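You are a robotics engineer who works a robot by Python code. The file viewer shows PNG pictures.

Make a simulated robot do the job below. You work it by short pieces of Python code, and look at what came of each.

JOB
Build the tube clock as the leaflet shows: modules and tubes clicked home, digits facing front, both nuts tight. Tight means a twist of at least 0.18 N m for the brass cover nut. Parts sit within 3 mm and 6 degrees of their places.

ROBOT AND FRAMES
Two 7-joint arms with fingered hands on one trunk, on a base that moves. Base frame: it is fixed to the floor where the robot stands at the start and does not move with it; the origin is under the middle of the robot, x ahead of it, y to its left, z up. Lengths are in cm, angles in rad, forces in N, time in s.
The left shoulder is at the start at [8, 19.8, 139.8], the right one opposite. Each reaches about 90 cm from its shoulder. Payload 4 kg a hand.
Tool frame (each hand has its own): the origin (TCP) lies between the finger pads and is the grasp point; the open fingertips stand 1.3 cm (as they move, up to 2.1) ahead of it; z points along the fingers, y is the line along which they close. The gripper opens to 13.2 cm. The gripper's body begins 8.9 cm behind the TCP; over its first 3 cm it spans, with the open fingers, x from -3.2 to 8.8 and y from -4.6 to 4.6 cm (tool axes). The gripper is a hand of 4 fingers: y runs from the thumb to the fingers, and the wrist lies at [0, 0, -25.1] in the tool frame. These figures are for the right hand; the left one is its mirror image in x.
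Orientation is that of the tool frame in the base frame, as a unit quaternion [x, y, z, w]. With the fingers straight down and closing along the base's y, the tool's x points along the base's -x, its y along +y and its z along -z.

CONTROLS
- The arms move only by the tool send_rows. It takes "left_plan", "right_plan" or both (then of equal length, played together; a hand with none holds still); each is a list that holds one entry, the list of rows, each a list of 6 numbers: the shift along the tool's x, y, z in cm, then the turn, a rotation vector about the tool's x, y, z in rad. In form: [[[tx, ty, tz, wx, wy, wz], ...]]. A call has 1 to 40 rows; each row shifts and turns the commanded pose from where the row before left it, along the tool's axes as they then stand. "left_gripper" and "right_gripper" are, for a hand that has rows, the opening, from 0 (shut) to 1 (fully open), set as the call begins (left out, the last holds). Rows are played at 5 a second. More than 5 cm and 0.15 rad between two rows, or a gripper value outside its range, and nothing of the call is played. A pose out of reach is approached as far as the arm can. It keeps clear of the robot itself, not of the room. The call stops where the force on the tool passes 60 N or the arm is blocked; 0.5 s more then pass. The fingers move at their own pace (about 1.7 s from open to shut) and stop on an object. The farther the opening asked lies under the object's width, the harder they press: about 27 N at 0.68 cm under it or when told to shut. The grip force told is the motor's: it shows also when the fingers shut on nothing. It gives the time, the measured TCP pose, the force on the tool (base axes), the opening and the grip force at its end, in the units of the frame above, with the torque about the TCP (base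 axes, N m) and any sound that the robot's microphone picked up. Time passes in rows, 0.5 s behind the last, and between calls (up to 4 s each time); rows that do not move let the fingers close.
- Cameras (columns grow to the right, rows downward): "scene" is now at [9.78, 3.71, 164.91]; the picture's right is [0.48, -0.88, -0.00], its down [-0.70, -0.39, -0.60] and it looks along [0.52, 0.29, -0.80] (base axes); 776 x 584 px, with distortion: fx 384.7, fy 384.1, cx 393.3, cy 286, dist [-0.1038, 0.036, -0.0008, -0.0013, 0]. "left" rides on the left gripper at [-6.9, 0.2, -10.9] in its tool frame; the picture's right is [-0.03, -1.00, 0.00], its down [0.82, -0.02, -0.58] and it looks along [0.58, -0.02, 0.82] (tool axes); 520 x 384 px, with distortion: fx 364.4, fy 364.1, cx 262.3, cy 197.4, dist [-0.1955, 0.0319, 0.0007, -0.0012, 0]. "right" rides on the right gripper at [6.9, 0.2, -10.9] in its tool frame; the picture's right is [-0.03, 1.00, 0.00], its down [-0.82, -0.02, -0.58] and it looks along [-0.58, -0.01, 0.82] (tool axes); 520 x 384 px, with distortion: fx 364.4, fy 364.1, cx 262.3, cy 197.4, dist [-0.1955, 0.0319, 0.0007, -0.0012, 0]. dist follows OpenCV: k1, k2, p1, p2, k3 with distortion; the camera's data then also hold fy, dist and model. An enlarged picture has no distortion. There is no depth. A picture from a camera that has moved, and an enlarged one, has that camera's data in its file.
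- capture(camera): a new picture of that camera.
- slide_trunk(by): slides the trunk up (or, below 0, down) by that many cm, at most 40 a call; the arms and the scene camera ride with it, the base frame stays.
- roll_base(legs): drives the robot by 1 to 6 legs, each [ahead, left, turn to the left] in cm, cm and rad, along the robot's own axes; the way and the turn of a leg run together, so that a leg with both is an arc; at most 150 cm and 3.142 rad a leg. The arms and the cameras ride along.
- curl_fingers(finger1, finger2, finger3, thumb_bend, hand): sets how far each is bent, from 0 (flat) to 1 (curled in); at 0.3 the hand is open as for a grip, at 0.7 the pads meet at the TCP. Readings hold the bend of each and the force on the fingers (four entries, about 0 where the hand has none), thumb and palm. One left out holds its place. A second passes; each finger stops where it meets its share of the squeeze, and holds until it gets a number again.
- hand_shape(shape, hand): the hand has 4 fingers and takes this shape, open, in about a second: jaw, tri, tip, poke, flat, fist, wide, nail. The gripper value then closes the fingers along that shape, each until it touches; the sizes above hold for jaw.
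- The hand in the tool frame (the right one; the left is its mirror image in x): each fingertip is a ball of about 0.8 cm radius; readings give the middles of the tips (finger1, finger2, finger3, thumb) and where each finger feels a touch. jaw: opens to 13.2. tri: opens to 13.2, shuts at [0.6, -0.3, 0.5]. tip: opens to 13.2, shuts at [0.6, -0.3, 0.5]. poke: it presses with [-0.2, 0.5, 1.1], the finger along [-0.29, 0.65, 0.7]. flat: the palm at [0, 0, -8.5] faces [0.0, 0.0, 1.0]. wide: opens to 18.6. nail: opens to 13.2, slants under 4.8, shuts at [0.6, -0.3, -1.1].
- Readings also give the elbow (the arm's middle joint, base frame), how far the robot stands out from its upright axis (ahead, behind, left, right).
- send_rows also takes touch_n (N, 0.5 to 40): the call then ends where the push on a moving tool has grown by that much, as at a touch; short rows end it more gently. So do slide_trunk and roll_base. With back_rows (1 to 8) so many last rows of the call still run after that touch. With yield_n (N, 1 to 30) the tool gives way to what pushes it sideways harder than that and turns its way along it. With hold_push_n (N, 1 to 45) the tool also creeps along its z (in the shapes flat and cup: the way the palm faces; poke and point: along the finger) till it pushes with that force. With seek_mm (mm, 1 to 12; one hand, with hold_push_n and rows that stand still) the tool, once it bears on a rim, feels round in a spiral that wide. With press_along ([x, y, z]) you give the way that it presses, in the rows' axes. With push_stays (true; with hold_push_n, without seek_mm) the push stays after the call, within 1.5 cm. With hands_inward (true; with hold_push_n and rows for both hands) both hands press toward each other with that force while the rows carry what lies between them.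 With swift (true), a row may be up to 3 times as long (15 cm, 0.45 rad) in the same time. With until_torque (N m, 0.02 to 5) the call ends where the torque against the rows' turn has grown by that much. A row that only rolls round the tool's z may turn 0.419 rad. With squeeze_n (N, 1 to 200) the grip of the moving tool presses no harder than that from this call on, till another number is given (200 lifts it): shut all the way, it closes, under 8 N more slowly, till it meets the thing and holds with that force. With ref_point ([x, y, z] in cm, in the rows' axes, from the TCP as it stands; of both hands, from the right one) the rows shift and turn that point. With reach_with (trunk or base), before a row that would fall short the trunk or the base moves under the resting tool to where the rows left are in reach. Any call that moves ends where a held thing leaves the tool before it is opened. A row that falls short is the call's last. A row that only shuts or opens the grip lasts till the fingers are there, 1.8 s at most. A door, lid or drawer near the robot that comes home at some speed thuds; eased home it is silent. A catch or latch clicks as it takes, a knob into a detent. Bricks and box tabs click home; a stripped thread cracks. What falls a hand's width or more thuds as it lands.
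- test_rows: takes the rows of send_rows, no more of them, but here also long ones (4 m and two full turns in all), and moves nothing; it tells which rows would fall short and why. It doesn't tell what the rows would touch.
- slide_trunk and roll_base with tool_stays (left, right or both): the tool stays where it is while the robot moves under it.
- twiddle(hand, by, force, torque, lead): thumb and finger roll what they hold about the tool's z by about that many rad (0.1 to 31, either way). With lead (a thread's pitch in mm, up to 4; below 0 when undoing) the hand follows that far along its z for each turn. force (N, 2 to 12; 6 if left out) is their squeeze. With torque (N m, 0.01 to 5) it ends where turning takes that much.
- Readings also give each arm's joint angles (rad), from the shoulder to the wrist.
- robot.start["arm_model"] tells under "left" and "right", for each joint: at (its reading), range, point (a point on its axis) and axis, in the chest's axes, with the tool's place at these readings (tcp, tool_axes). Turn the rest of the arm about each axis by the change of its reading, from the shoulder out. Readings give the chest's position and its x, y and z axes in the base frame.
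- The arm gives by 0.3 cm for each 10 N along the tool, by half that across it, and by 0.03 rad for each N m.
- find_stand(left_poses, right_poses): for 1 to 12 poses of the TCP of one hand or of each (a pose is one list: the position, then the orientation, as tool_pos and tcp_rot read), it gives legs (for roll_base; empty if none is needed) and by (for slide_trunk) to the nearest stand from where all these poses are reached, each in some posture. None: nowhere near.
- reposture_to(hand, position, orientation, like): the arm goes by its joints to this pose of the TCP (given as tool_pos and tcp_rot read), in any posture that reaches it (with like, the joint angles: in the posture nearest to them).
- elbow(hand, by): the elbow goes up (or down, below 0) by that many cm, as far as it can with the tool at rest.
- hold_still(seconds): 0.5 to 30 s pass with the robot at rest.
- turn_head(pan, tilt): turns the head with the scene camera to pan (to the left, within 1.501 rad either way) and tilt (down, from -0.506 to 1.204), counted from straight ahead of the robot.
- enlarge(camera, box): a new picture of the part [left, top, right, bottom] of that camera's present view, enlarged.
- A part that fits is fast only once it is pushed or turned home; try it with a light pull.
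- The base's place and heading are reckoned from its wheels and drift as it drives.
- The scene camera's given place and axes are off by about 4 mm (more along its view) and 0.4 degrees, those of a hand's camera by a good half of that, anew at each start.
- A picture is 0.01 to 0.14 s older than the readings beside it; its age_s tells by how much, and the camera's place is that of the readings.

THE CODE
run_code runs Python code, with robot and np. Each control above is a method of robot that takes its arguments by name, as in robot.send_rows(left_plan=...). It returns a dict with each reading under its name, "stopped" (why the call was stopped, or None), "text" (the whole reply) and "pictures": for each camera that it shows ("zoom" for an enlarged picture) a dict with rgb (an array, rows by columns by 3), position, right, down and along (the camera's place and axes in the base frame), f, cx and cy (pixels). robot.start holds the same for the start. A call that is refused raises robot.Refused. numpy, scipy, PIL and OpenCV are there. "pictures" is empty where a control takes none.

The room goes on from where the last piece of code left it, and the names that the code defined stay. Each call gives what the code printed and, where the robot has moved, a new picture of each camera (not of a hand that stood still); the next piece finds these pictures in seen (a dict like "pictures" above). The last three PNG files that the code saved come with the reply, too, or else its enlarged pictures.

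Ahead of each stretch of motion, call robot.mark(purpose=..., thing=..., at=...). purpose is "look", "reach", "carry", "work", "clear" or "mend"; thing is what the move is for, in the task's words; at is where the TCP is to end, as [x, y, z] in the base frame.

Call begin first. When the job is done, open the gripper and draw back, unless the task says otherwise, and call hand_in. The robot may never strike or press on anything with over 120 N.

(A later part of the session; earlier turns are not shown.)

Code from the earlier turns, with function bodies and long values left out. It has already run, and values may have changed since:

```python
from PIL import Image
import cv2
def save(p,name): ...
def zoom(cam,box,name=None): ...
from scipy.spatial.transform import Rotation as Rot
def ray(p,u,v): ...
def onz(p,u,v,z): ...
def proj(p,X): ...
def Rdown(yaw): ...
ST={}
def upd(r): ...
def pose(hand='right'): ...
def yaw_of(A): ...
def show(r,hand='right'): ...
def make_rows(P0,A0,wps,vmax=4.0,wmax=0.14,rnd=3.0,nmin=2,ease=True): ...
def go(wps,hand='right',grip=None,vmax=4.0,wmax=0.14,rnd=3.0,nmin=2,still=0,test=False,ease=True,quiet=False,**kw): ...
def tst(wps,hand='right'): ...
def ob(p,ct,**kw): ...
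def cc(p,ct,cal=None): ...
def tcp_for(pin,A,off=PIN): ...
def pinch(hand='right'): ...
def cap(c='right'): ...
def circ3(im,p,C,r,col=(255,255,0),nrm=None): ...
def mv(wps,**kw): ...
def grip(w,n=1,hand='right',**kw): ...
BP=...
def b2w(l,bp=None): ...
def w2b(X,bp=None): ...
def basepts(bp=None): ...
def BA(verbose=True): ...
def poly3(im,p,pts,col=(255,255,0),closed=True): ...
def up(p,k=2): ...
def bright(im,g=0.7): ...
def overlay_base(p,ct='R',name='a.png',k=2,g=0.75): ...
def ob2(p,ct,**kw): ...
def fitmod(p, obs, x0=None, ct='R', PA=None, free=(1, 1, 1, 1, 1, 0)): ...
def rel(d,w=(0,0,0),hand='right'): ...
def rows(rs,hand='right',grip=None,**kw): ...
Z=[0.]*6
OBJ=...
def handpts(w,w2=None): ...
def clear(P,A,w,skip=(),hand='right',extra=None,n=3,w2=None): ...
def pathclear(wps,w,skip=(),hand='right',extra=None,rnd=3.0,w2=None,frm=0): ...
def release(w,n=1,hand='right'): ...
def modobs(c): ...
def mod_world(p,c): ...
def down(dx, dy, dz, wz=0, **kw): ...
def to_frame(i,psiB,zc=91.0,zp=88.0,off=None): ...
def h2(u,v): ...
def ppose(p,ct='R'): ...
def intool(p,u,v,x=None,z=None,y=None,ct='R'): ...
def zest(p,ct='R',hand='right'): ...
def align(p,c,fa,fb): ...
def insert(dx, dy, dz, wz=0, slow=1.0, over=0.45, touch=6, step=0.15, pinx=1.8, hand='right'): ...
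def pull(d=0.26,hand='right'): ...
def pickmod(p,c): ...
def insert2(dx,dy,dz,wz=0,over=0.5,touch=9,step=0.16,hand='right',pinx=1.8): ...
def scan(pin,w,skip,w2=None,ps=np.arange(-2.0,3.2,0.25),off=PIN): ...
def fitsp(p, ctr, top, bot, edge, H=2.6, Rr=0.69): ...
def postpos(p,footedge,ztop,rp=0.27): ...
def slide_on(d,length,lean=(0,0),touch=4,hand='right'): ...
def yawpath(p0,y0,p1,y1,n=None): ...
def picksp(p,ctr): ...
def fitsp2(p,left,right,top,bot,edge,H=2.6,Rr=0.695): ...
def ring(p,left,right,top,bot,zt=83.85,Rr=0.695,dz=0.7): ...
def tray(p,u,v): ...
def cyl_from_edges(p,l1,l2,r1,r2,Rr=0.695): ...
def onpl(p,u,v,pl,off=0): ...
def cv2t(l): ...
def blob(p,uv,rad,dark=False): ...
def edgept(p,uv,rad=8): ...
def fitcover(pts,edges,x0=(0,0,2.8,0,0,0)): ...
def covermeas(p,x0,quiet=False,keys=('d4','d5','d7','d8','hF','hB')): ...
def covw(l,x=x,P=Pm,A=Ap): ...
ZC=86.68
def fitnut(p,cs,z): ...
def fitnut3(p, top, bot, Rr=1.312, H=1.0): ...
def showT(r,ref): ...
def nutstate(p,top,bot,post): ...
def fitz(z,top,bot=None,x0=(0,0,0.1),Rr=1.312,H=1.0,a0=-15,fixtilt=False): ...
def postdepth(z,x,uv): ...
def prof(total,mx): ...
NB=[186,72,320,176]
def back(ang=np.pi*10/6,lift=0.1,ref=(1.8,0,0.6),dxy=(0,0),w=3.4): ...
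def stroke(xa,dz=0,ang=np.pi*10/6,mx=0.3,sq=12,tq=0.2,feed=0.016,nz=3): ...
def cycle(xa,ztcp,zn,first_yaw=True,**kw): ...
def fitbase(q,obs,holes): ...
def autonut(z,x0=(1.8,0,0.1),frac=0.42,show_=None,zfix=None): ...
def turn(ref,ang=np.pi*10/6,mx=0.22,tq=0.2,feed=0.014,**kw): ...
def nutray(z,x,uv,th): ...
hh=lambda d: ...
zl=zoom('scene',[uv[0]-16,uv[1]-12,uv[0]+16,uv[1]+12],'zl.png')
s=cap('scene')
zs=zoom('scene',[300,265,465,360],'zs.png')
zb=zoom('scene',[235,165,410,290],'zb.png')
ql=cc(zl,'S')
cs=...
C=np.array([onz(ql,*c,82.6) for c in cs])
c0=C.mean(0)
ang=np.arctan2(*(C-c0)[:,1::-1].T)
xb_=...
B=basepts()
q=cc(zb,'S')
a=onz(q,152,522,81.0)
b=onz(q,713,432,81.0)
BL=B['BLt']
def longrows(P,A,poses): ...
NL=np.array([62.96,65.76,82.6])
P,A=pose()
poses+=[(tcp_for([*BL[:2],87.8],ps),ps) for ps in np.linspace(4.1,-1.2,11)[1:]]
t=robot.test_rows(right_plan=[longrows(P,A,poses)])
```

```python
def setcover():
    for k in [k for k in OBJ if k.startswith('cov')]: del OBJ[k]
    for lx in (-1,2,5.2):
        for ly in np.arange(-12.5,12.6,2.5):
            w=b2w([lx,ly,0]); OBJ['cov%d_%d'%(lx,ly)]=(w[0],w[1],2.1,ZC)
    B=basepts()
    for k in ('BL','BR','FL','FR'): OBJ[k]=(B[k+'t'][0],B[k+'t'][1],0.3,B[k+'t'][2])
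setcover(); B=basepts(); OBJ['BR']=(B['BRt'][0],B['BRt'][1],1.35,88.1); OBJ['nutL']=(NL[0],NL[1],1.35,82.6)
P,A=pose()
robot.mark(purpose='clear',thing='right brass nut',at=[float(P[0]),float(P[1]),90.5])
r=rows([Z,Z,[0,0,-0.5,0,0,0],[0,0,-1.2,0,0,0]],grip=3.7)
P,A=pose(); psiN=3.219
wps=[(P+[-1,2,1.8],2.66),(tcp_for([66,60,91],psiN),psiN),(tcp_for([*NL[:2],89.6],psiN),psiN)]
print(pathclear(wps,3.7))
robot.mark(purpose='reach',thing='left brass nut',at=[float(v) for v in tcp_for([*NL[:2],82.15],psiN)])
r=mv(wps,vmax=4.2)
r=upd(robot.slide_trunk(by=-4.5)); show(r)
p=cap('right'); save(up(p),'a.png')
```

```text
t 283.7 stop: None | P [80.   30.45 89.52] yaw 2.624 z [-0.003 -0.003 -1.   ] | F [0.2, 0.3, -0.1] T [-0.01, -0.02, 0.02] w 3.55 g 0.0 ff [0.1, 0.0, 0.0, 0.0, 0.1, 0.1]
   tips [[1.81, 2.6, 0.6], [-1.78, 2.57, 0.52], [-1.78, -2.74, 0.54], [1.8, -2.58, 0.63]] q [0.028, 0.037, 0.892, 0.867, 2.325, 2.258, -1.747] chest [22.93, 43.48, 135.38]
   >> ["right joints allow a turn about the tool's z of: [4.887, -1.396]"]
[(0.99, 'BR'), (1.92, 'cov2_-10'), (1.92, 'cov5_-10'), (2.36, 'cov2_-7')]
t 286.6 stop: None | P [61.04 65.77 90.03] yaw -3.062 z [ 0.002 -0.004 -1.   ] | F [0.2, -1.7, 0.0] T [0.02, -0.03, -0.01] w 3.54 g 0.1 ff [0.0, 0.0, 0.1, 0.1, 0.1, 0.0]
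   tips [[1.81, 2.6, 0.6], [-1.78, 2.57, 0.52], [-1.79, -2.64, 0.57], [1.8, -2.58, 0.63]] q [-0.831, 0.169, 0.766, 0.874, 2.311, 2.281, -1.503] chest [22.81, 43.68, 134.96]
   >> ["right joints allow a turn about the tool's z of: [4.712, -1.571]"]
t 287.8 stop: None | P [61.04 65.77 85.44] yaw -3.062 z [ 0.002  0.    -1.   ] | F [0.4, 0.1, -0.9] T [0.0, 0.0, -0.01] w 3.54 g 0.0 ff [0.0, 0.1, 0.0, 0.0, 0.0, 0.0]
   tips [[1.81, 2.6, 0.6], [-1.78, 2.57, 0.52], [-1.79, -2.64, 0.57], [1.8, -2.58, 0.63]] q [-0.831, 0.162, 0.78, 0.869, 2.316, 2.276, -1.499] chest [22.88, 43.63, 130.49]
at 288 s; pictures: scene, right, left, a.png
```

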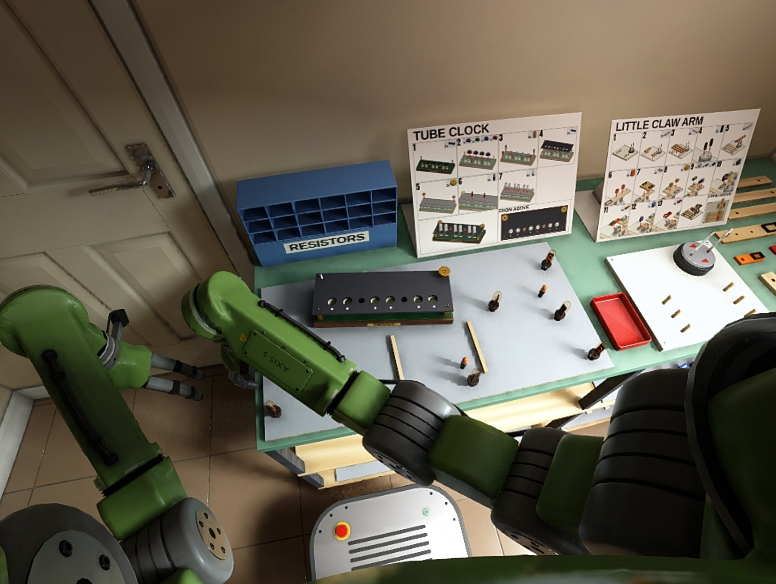

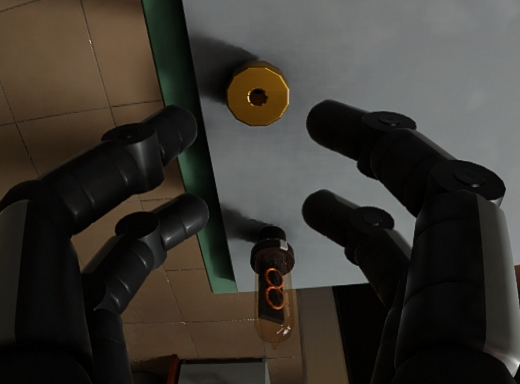

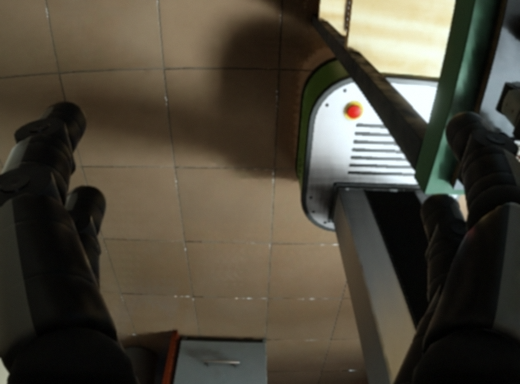

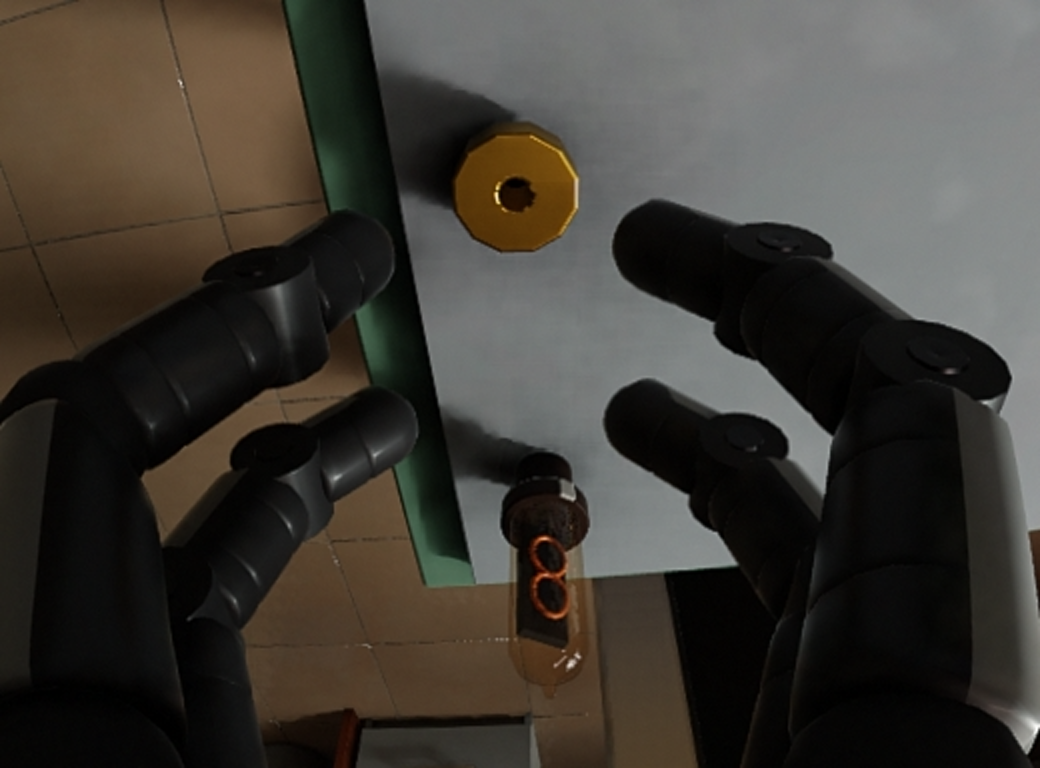

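```python
zn=zoom('right',[205,52,311,136],'z.png'); xa=autonut(zn,x0=(1.8,0,2.8),show_='z0.png'); print(zest(zn),zest(zn)-xa[2])
T1a=zoom('right',[205,218,345,358]); Image.fromarray(bright(T1a['rgb'],0.6)).resize((1040,770),Image.BICUBIC).save('t.png')
T1b=zoom('right',[243,222,303,282]); Image.fromarray(bright(T1b['rgb'],0.6)).resize((1040,770),Image.BICUBIC).save('t2.png')
```

```text
auto nut xyz,yaw [1.831 0.165 3.202 0.003] med res 0.002
85.52824827862163 82.32602119994938
at 288 s; pictures: z0.png, t.png, t2.png
```

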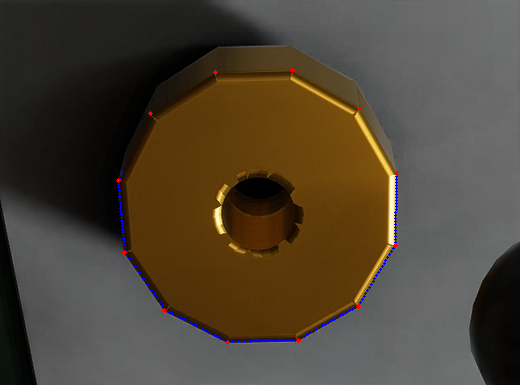

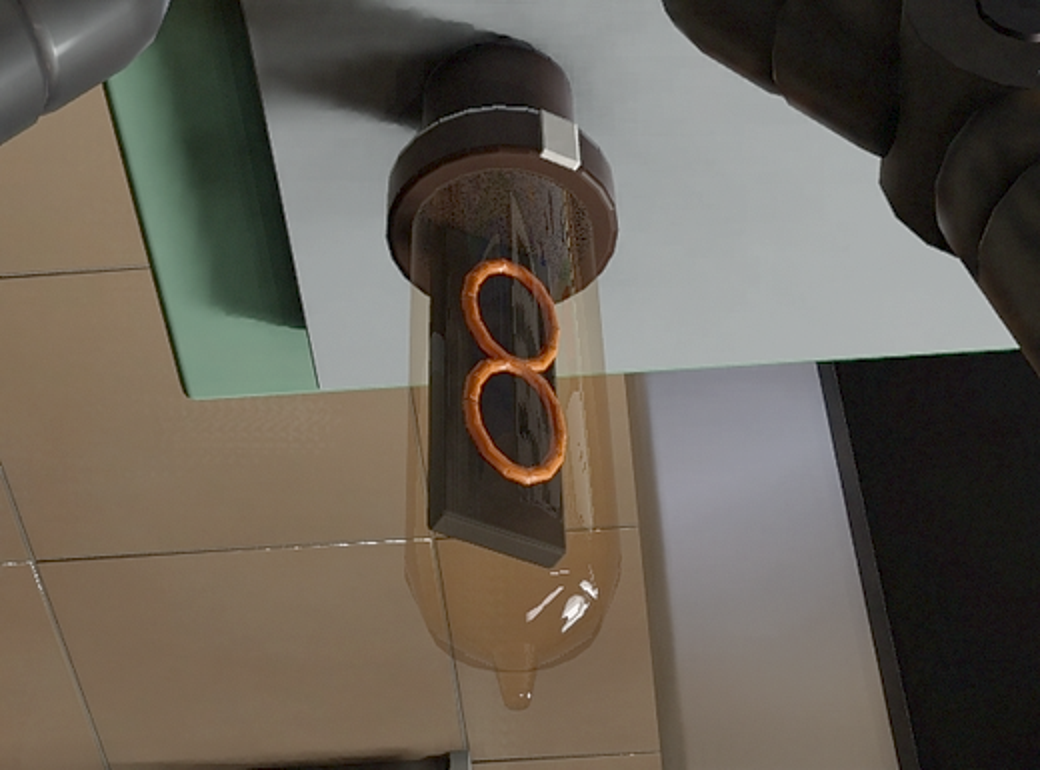

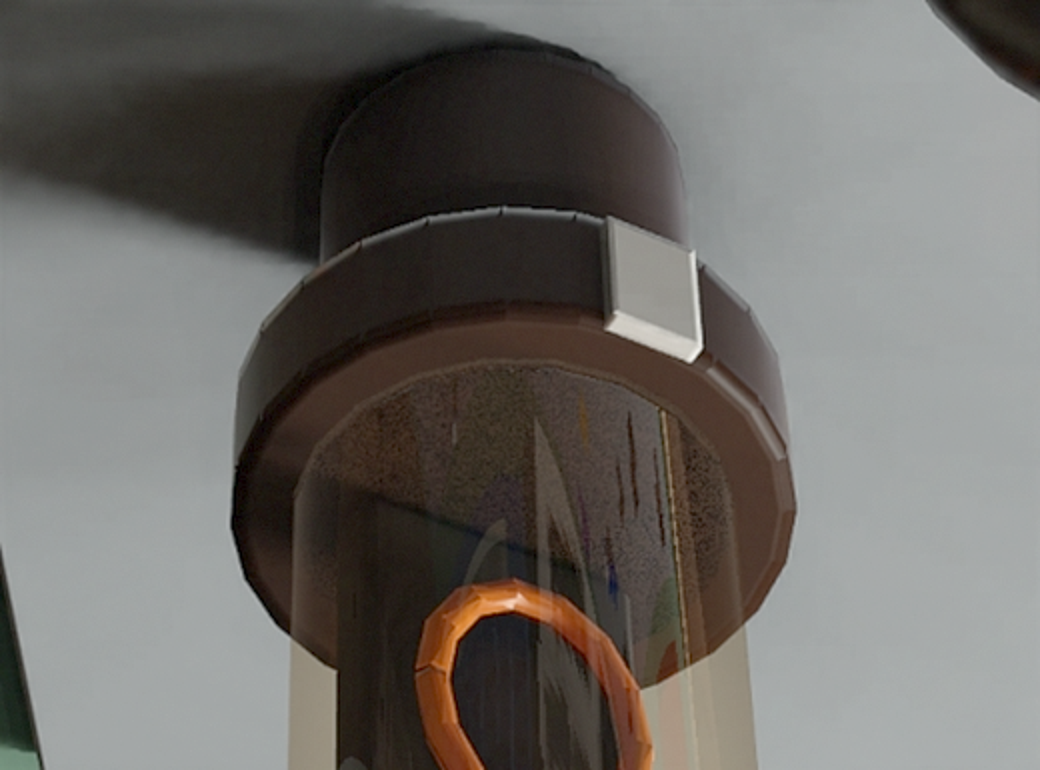

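```python
r=down(0.03,0.15,3.03,0,touch_n=5)
zn=zoom('right',NB,'z.png'); xa=autonut(zn,show_='z0.png'); print(zest(zn),zest(zn)-xa[2])
if not r['stopped'] and abs(xa[0]-1.79)<0.2 and abs(xa[1])<0.25:
    dx=float(xa[0]-1.79); dx=dx if abs(dx)>0.05 else 0
    r=rows([[dx,float(xa[1])*(abs(xa[1])>0.08),0,0,0,0]]+[Z]*7,grip=0,squeeze_n=9)
    z=zoom('right',NB,'z.png'); xb=autonut(z,frac=0.68,show_='z.png')
```

```text
t 289.5 stop: None | P [61.2  65.54 82.36] yaw -3.062 z [ 0.002 -0.002 -1.   ] | F [-0.2, -0.4, -0.8] T [-0.02, 0.03, -0.01] w 3.54 g 0.0 ff [0.0, 0.0, 0.1, 0.0, 0.0, 0.0]
   tips [[1.81, 2.6, 0.6], [-1.78, 2.57, 0.52], [-1.79, -2.64, 0.57], [1.8, -2.58, 0.63]] q [-0.826, 0.176, 0.695, 0.874, 2.382, 2.168, -1.436] chest [22.88, 43.63, 130.49]
   >> ["right joints allow a turn about the tool's z of: [4.538, -1.571]"]
auto nut xyz,yaw [ 1.766 -0.126  0.082  0.001] med res 0.002
82.39970470586128 82.31734415854261
t 291.6 stop: None | P [61.18 65.53 82.19] yaw -3.062 z [ 0.002 -0.002 -1.   ] | F [-0.5, 0.6, 0.1] T [0.01, -0.01, 0.0] w 1.25 g 9.0 ff [7.9, 0.1, 0.0, 0.1, 7.6, 0.0]
   tips [[1.83, 1.74, 0.48], [-1.83, 0.65, 0.37], [-1.84, -0.53, 0.37], [1.81, -1.62, 0.48]] q [-0.827, 0.178, 0.691, 0.873, 2.384, 2.164, -1.433] chest [22.88, 43.61, 130.49]
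   >> ['right_touch: [[1.84, 1.29, 0.5], -, -, [1.85, -1.2, 0.59]]', "right joints allow a turn about the tool's z of: [4.538, -1.571]"]
auto nut xyz,yaw [ 1.769  0.053  0.002 -0.043] med res 0.003
at 292 s; pictures: scene, right, z0.png, z.png
```

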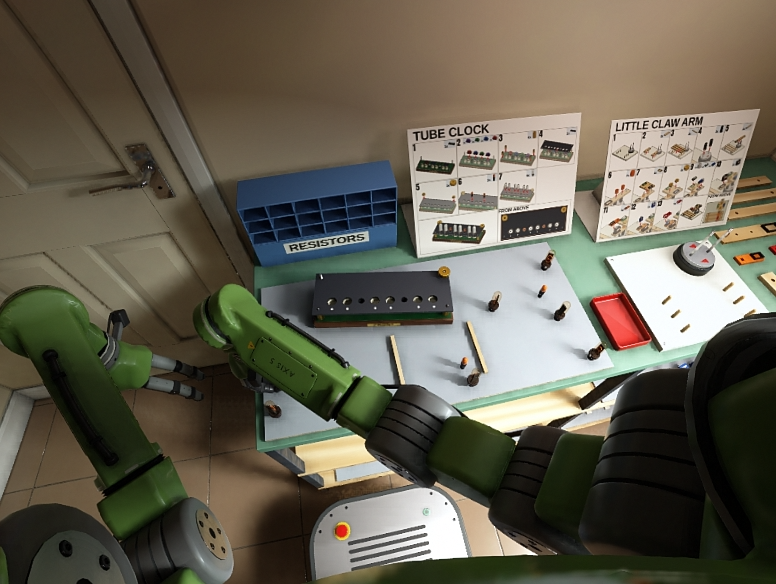

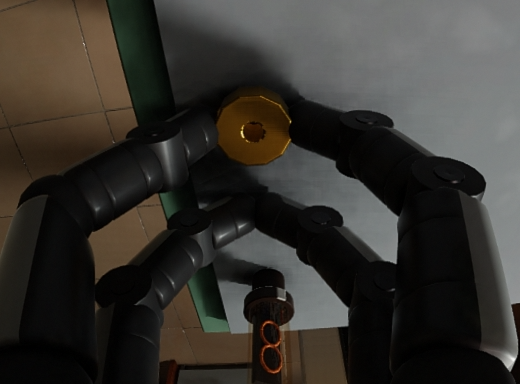

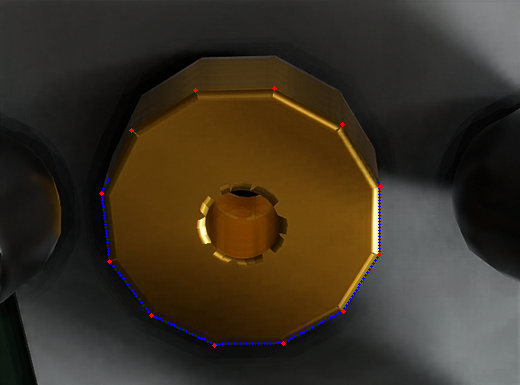

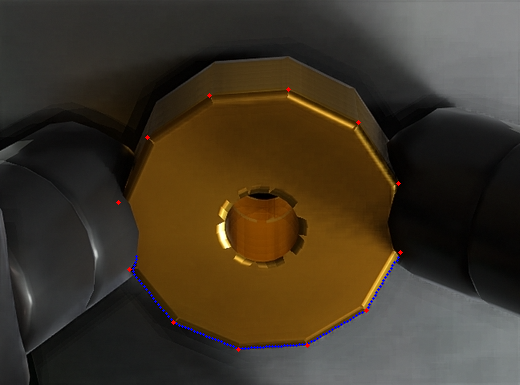

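```python
del OBJ['nutL']
B=basepts(); BL=B['BLt']; psiS=4.17
A1=Rdown(psiS); Pv=BL-A1@np.array([2.9,0,3.2]); print(Pv)
P,A=pose()
wps=[(P+[0.3,0,5.5],psiN+0.05),(P+[6,-3,8.8],psiN+0.4),(Pv+[-1.5,0.5,0.4],psiS),(Pv,psiS)]
print(pathclear(wps,2.5,w2=0,extra=[[1.8,0,0.7,1.4]]))
robot.mark(purpose='carry',thing='left brass nut',at=[float(v) for v in tcp_for([*BL[:2],87.9],psiS)])
r=mv(wps,vmax=3.5,wmax=0.12)
p=cap('right'); save(up(p),'a.png')
zn=zoom('right',[170,20,340,180],'z.png')
```

```text
[80.937 54.01  91.092]
[(1.22, 'BL'), (2.31, 'cov5_12'), (2.33, 'cov5_10'), (2.6, 'cov2_12')]
t 294.4 stop: None | P [81.11 54.02 91.24] yaw -2.113 z [-0.004 -0.    -1.   ] | F [-0.8, 0.5, -0.8] T [0.0, 0.02, -0.01] w 1.25 g 8.8 ff [8.1, 0.1, 0.0, 0.0, 8.2, 0.0]
   tips [[1.83, 1.74, 0.48], [-1.83, 0.65, 0.37], [-1.84, -0.53, 0.37], [1.81, -1.62, 0.48]] q [-0.401, 0.469, 0.836, 0.447, 2.375, 2.185, -2.817] chest [23.11, 43.68, 130.54]
   >> ['right_touch: [[1.91, 1.31, 0.53], -, -, [1.81, -1.02, 0.49]]', "right joints allow a turn about the tool's z of: [6.109, -0.175]"]
at 294 s; pictures: scene, right, a.png, z.png
```

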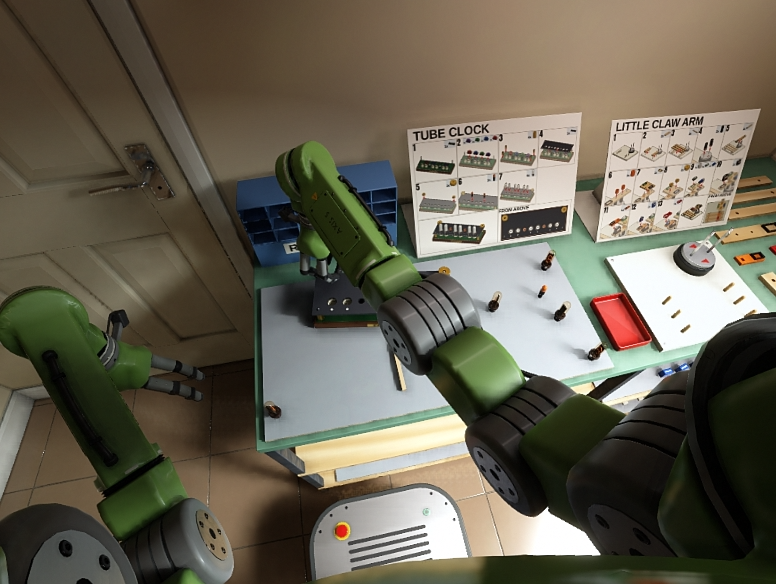

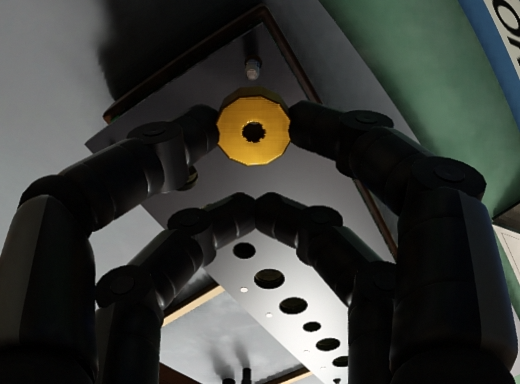

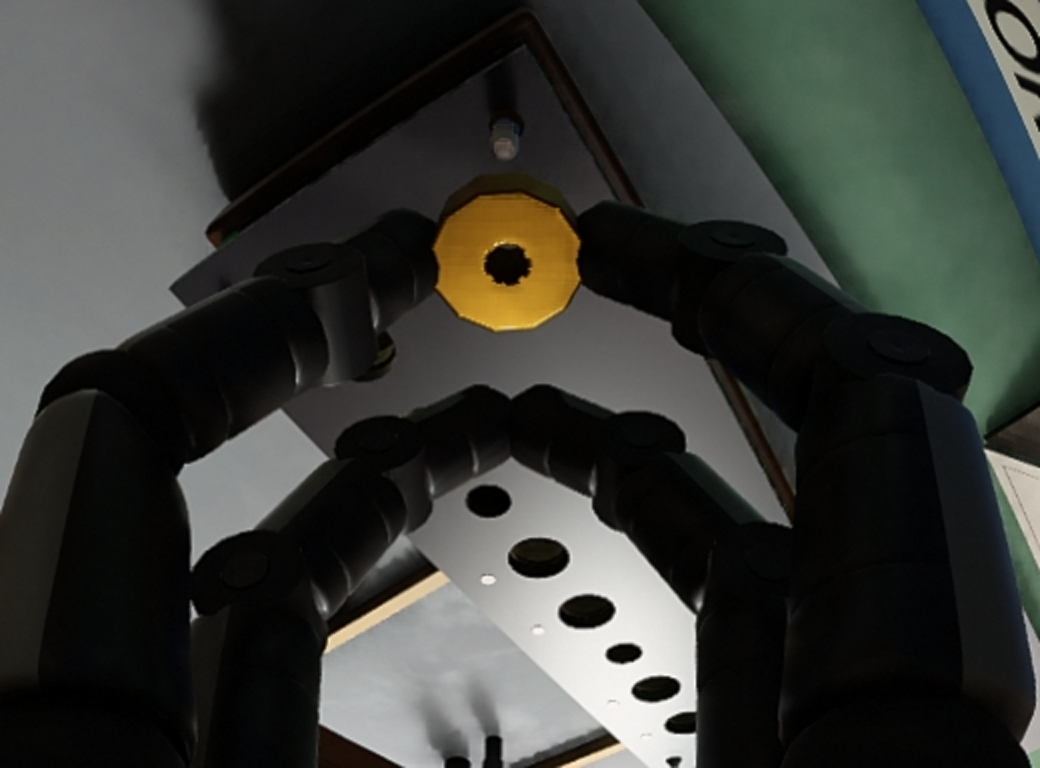

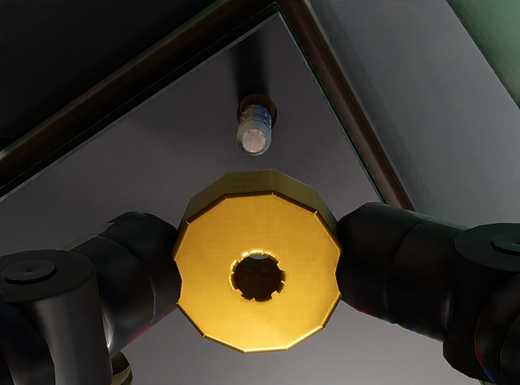

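```python
zp=zoom('right',[215,15,300,90]); Image.fromarray(bright(zp['rgb'],0.55)).resize((1040,770),Image.BICUBIC).save('a.png')
zn=zoom('right',NB,'z.png'); xb=autonut(zn,frac=0.68,show_='z0.png'); print(zest(zn))
```

```text
auto nut xyz,yaw [ 1.704  0.06   0.115 -0.058] med res 0.003
91.24018176053258
at 294 s; pictures: a.png, z.png, z0.png
```

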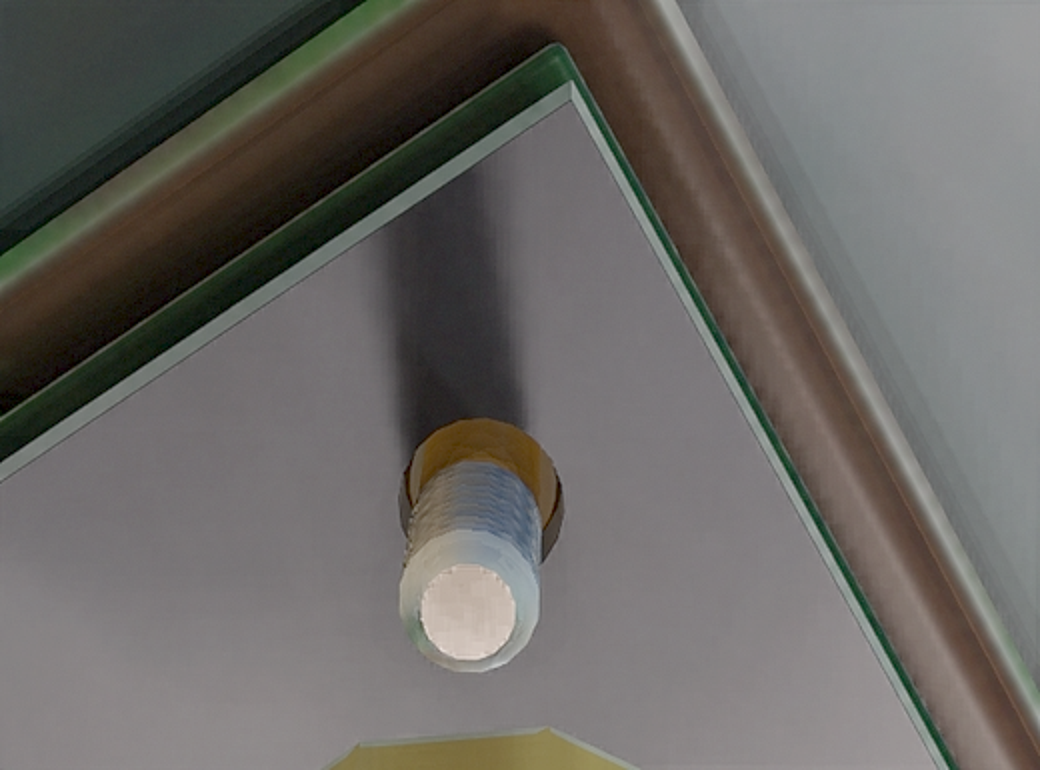

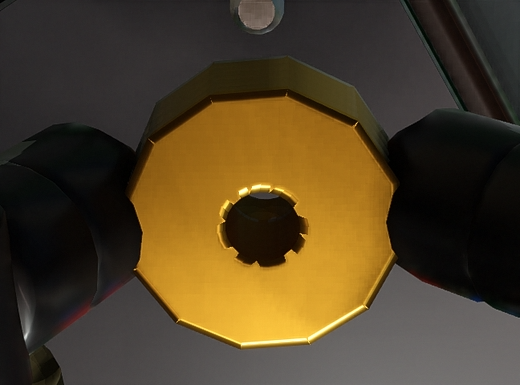

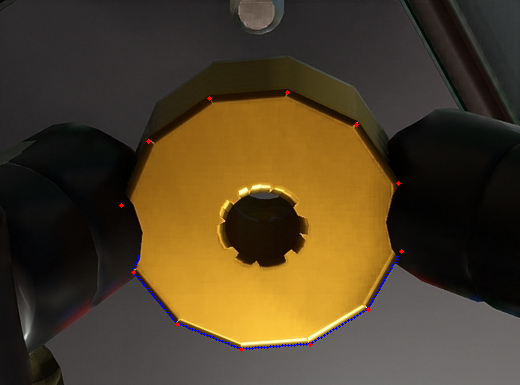

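```python
zt=zest(zp)-87.87
for z_ in (zt-0.15,zt,zt+.15):
    print(z_,intool(zp,*h2(468,612),z=z_),'dia',np.linalg.norm(intool(zp,*h2(400,600),z=z_+.15)-intool(zp,*h2(540,600),z=z_+.15)),'corner',intool(zp,*h2(572,101),z=z_+1.33),'hole',intool(zp,*h2(481,500),z=z_+1.33))
top={0:(211,95),1:(288,91),2:(357,122),5:(368,308),6:(310,343),7:(242,347),8:(178,322),9:(136,269),11:(151,139)}
bot={0:(217,62),1:(289,57),2:(352,86),11:(157,103)}
x=fitz(zn,top,bot,x0=(1.8,0,0.0)); x2=fitz(zn,top,bot,x0=(1.8,0,0.0),fixtilt=True)
print('hub bottom',x[:3]+Rot.from_rotvec(x[3:]).apply([0,0,1.45]))
```

```text
3.2201817605325744 [ 2.814 -0.022  3.22 ] dia 0.586385385849243 corner [4.52  0.458 4.55 ] hole [2.924 0.008 4.55 ]
3.3701817605325743 [ 2.771 -0.028  3.37 ] dia 0.5925462797642287 corner [4.498 0.457 4.7  ] hole [2.886 0.003 4.7  ]
3.5201817605325743 [ 2.729 -0.033  3.52 ] dia 0.5987071736792143 corner [4.475 0.457 4.85 ] hole [ 2.848 -0.002  4.85 ]
nut [ 1.696  0.07   0.176  0.006 -0.003 -0.054] rms 0.836931576183809
nut [ 1.698  0.069  0.17   0.    -0.    -0.055] rms 0.8290348621488749
hub bottom [1.691 0.062 1.626]
at 294 s; pictures: none, as the robot has not moved
```

```python
r=rows([[0.35,-0.03,0.3,0,0,0],[0.45,-0.04,0.55,0,0,0],[0.26,-0.02,0.45,0,0,0],[0,0,0.15,0,0,0]])
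zp=zoom('right',[195,25,325,125]); Image.fromarray(bright(zp['rgb'],0.55)).resize((1040,770),Image.BICUBIC).save('a.png'); print(zest(zp))
```

```text
t 295.8 stop: None | P [81.49 54.98 89.76] yaw -2.115 z [-0.001 -0.003 -1.   ] | F [-0.2, -0.4, 0.5] T [0.0, -0.02, 0.03] w 1.25 g 8.8 ff [8.1, 0.0, 0.0, 0.0, 8.1, 0.0]
   tips [[1.83, 1.74, 0.48], [-1.83, 0.65, 0.37], [-1.84, -0.53, 0.37], [1.81, -1.62, 0.48]] q [-0.414, 0.524, 0.744, 0.442, 2.414, 2.117, -2.763] chest [23.06, 43.67, 130.54]
   >> ['right_touch: [[1.9, 1.28, 0.49], -, -, [1.8, -1.05, 0.47]]', "right joints allow a turn about the tool's z of: [5.934, -0.349]"]
89.76761226682888
at 296 s; pictures: scene, right, a.png
```

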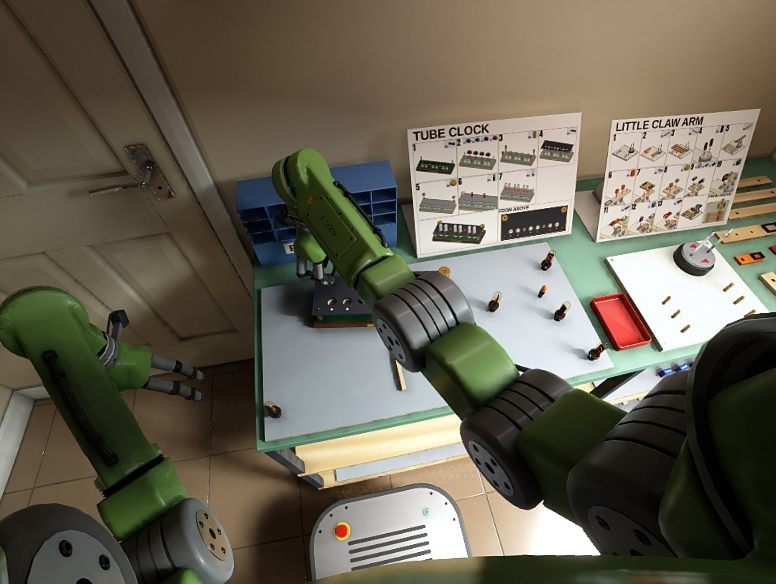

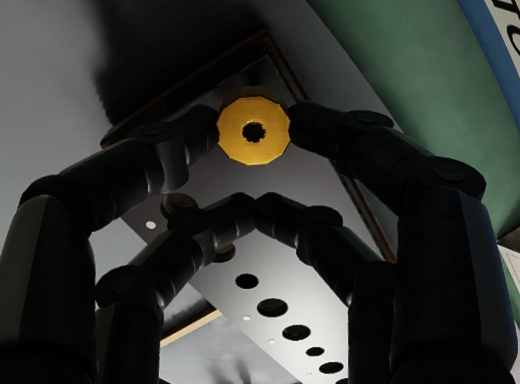

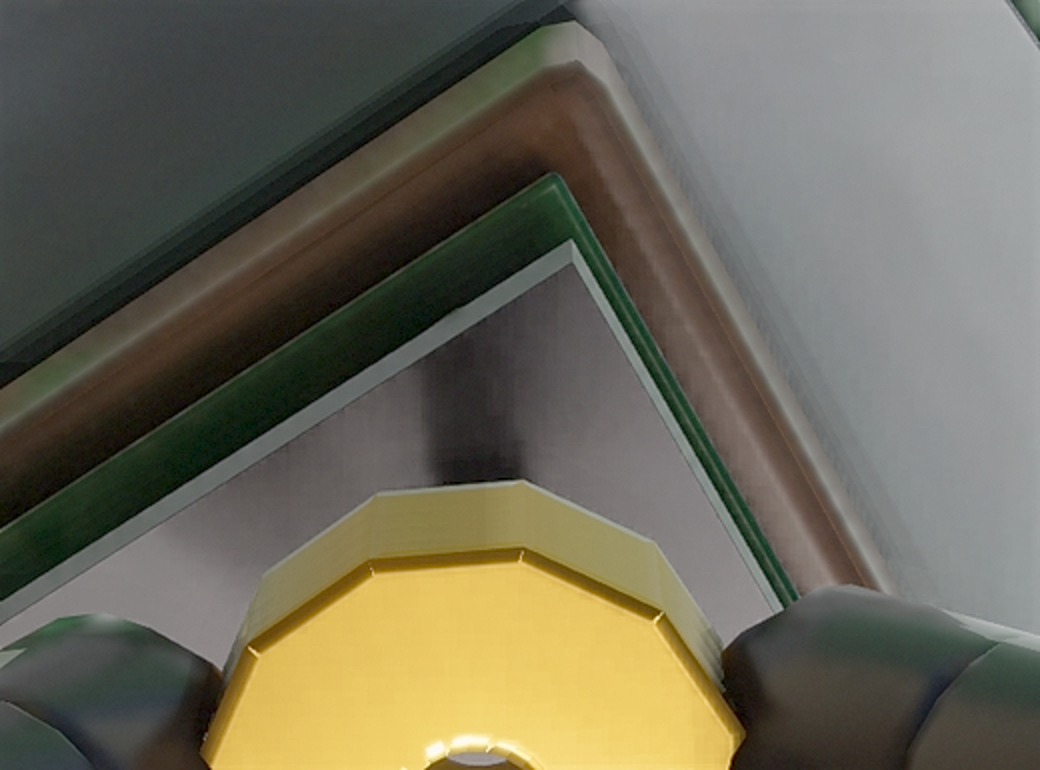

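```python
zc=3.45+1.33-(91.24-zest(zp)); c=intool(zp,*h2(574,263),z=zc); post=c-np.array([1.735,0.487,1.33]); print(c,post)
d=post-np.array([1.69,0.062,1.62]); print(d)
if np.abs(d[:2]).max()<0.3:
    r=insert2(float(d[0]),float(d[1]),float(d[2]+0.95),0,over=0.25,touch=4,step=0.14)
    zn=zoom('right',NB,'z.png'); xb=autonut(zn,frac=0.68,show_='z0.png'); print(zest(zn),zest(zn)-xb[2])
```

```text
[3.445 0.599 3.308] [1.71  0.112 1.978]
[0.02  0.05  0.358]
t 297.7 stop: stopped in row 7 (right hand): the force on the tool changed by as much as was asked; the commanded pose now lies on the row's line, as far along as the tool got | P [81.55 55.2  89.14] yaw -2.115 z [ 0.  0. -1.] | F [0.2, 0.3, 0.7] T [0.04, -0.03, 0.01] w 1.25 g 8.8 ff [8.9, 0.1, 0.1, 0.0, 8.7, 0.0]
   tips [[1.83, 1.74, 0.48], [-1.83, 0.65, 0.37], [-1.84, -0.53, 0.37], [1.81, -1.62, 0.48]] q [-0.414, 0.534, 0.717, 0.443, 2.428, 2.093, -2.749] chest [23.02, 43.6, 130.47]
   >> ['right_touch: [[1.9, 1.26, 0.52], -, -, [1.73, -1.13, 0.45]]', "right joints allow a turn about the tool's z of: [5.934, -0.349]", "stopped in row 7 (right hand): the force on the tool changed by as much as was asked; the commanded pose now lies on the row's line, as far along as the tool got"]
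auto nut xyz,yaw [ 1.614  0.06   0.213 -0.054] med res 0.003
89.19070710262264 88.97723126775563
at 298 s; pictures: scene, right, z.png, z0.png
```

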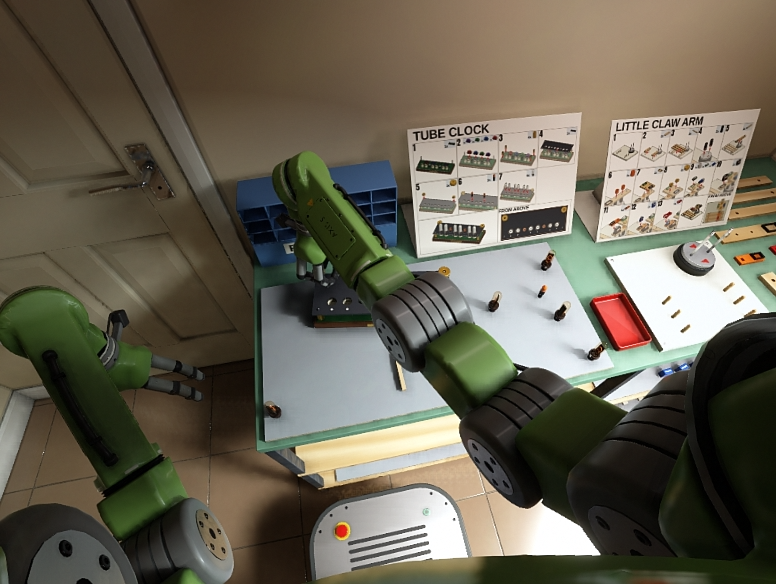

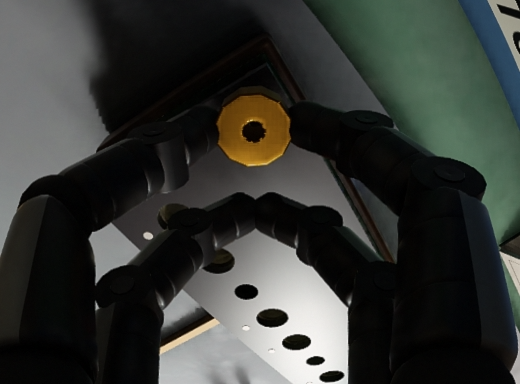

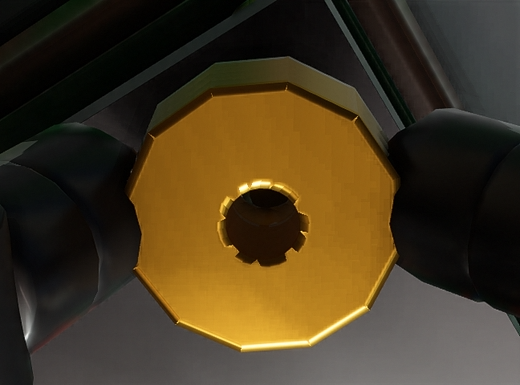

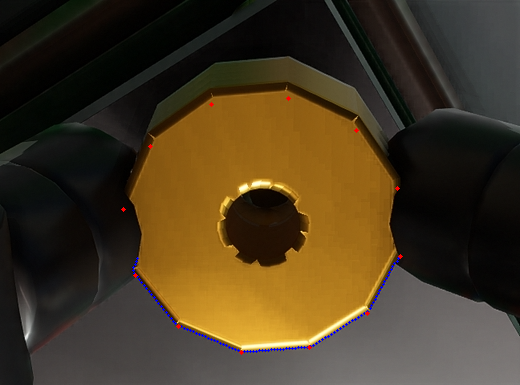

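```python
zp=zoom('right',[195,25,325,125]); Image.fromarray(bright(zp['rgb'],0.55)).resize((1040,770),Image.BICUBIC).save('a.png'); print(zest(zp))
zn=zoom('right',NB); Image.fromarray(bright(zn['rgb'],0.6)).resize((1040,770),Image.BICUBIC).save('b.png')
```

```text
89.19070710262264
at 298 s; pictures: a.png, b.png
```

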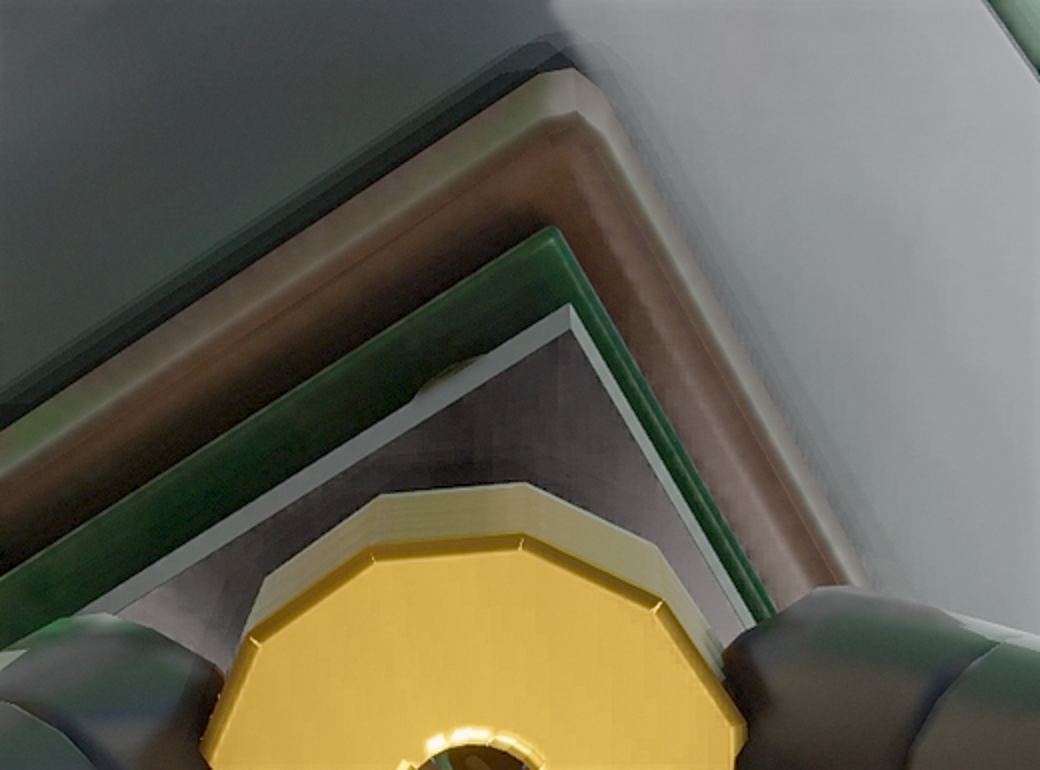

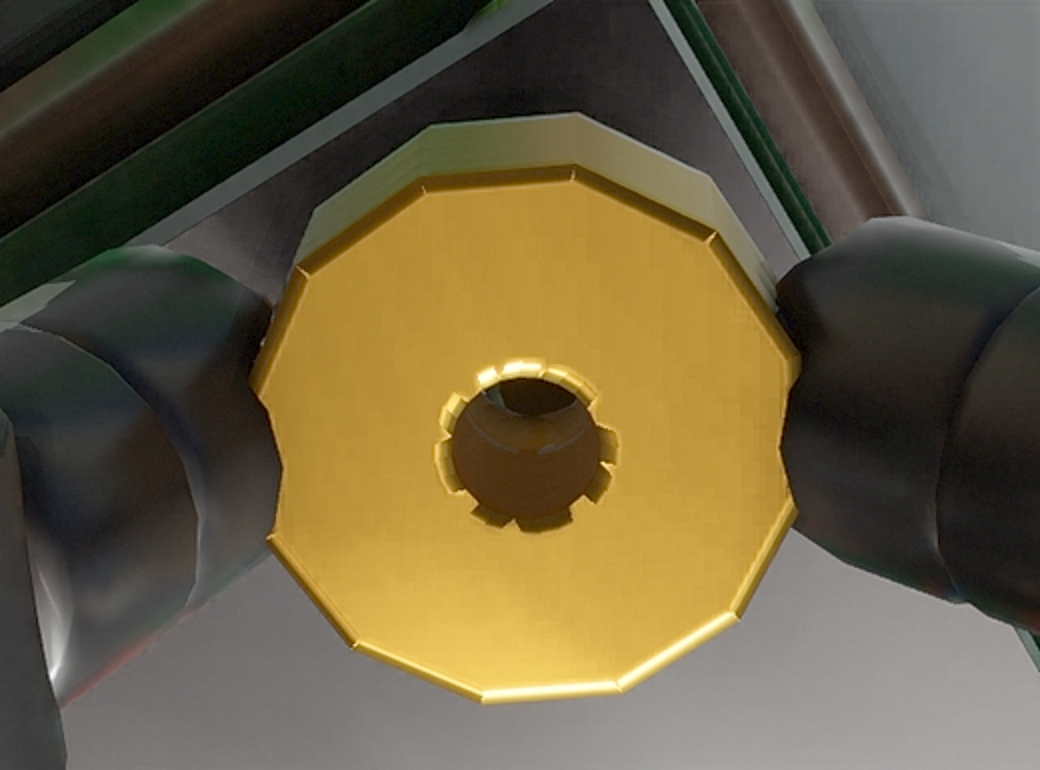

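```python
top=hh({0:(421,179),1:(576,165),2:(717,229),3:(801,360),5:(740,617),6:(622,692),7:(483,703),8:(353,648),9:(268,539),10:(251,386),11:(296,265)})
bot=hh({0:(430,125),1:(579,112),2:(710,173),11:(314,210)})
x=fitz(zn,top,bot,x0=(1.8,0,0.0)); Rm=Rot.from_rotvec(x[3:])
for h in (1.0,1.2,1.45): print(h,x[:3]+Rm.apply([0,0,h]))
for zc in (2.55,2.73,2.9):
    c=intool(zp,*h2(571,331),z=zc); print(zc,c-np.array([1.735,0.487,1.33]))
# bore's lower rim as seen
P,A=ppose(zn); q=cc(zn,'R'); im=cv2.resize(bright(zn['rgb'],0.45),None,fx=4,fy=4,interpolation=cv2.INTER_CUBIC)
for h,col in ((0,(255,0,0)),(1.0,(0,255,0)),(1.45,(0,0,255))):
    for a in np.linspace(0,6.28,40):
        u,v=proj(q,P+A@(x[:3]+Rm.apply([.335*np.cos(a),.335*np.sin(a),h]))); cv2.circle(im,(int(u*4+1.5),int(v*4+1.5)),2,col,-1)
Image.fromarray(im[600:1150,750:1400]).save('a.png')
```

```text
nut [ 1.786  0.075  0.051  0.004 -0.077 -0.054] rms 1.66500497722468
1.0 [1.709 0.073 1.048]
1.2 [1.694 0.073 1.247]
1.45 [1.675 0.073 1.496]
2.55 [1.561 0.086 1.22 ]
2.73 [1.514 0.087 1.4  ]
2.9 [1.469 0.087 1.57 ]
at 298 s; pictures: a.png
```

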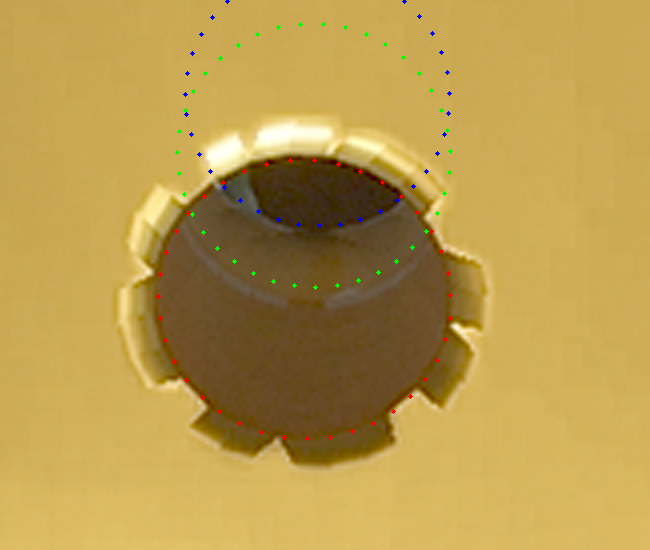

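```python
r=rows([[-0.1,0.0,-0.03,0,0,0],[-0.11,0.0,0.0,0,0,0],[0,0,0.08,0,0,0]]+[[0,0,0.12,0,0,0]]*8,touch_n=4)
zp=zoom('right',[195,25,325,125]); Image.fromarray(bright(zp['rgb'],0.55)).resize((1040,770),Image.BICUBIC).save('a.png'); print(zest(zp))
zn=zoom('right',NB); Image.fromarray(bright(zn['rgb'],0.6)).resize((1040,770),Image.BICUBIC).save('b.png')
```

```text
t 300.2 stop: None | P [81.29 54.97 88.36] yaw -2.118 z [ 0.  0. -1.] | F [-0.5, -0.5, 1.3] T [0.01, -0.04, 0.01] w 1.24 g 8.9 ff [8.7, 0.1, 0.1, 0.1, 8.6, 0.0]
   tips [[1.83, 1.74, 0.48], [-1.83, 0.65, 0.37], [-1.84, -0.53, 0.37], [1.81, -1.62, 0.48]] q [-0.414, 0.527, 0.703, 0.452, 2.44, 2.07, -2.737] chest [22.82, 43.56, 130.55]
   >> ['right_touch: [[1.93, 1.36, 0.45], -, -, [1.74, -1.1, 0.47]]', "right joints allow a turn about the tool's z of: [5.76, -0.349]"]
88.34836182926264
at 300 s; pictures: scene, right, a.png, b.png
```

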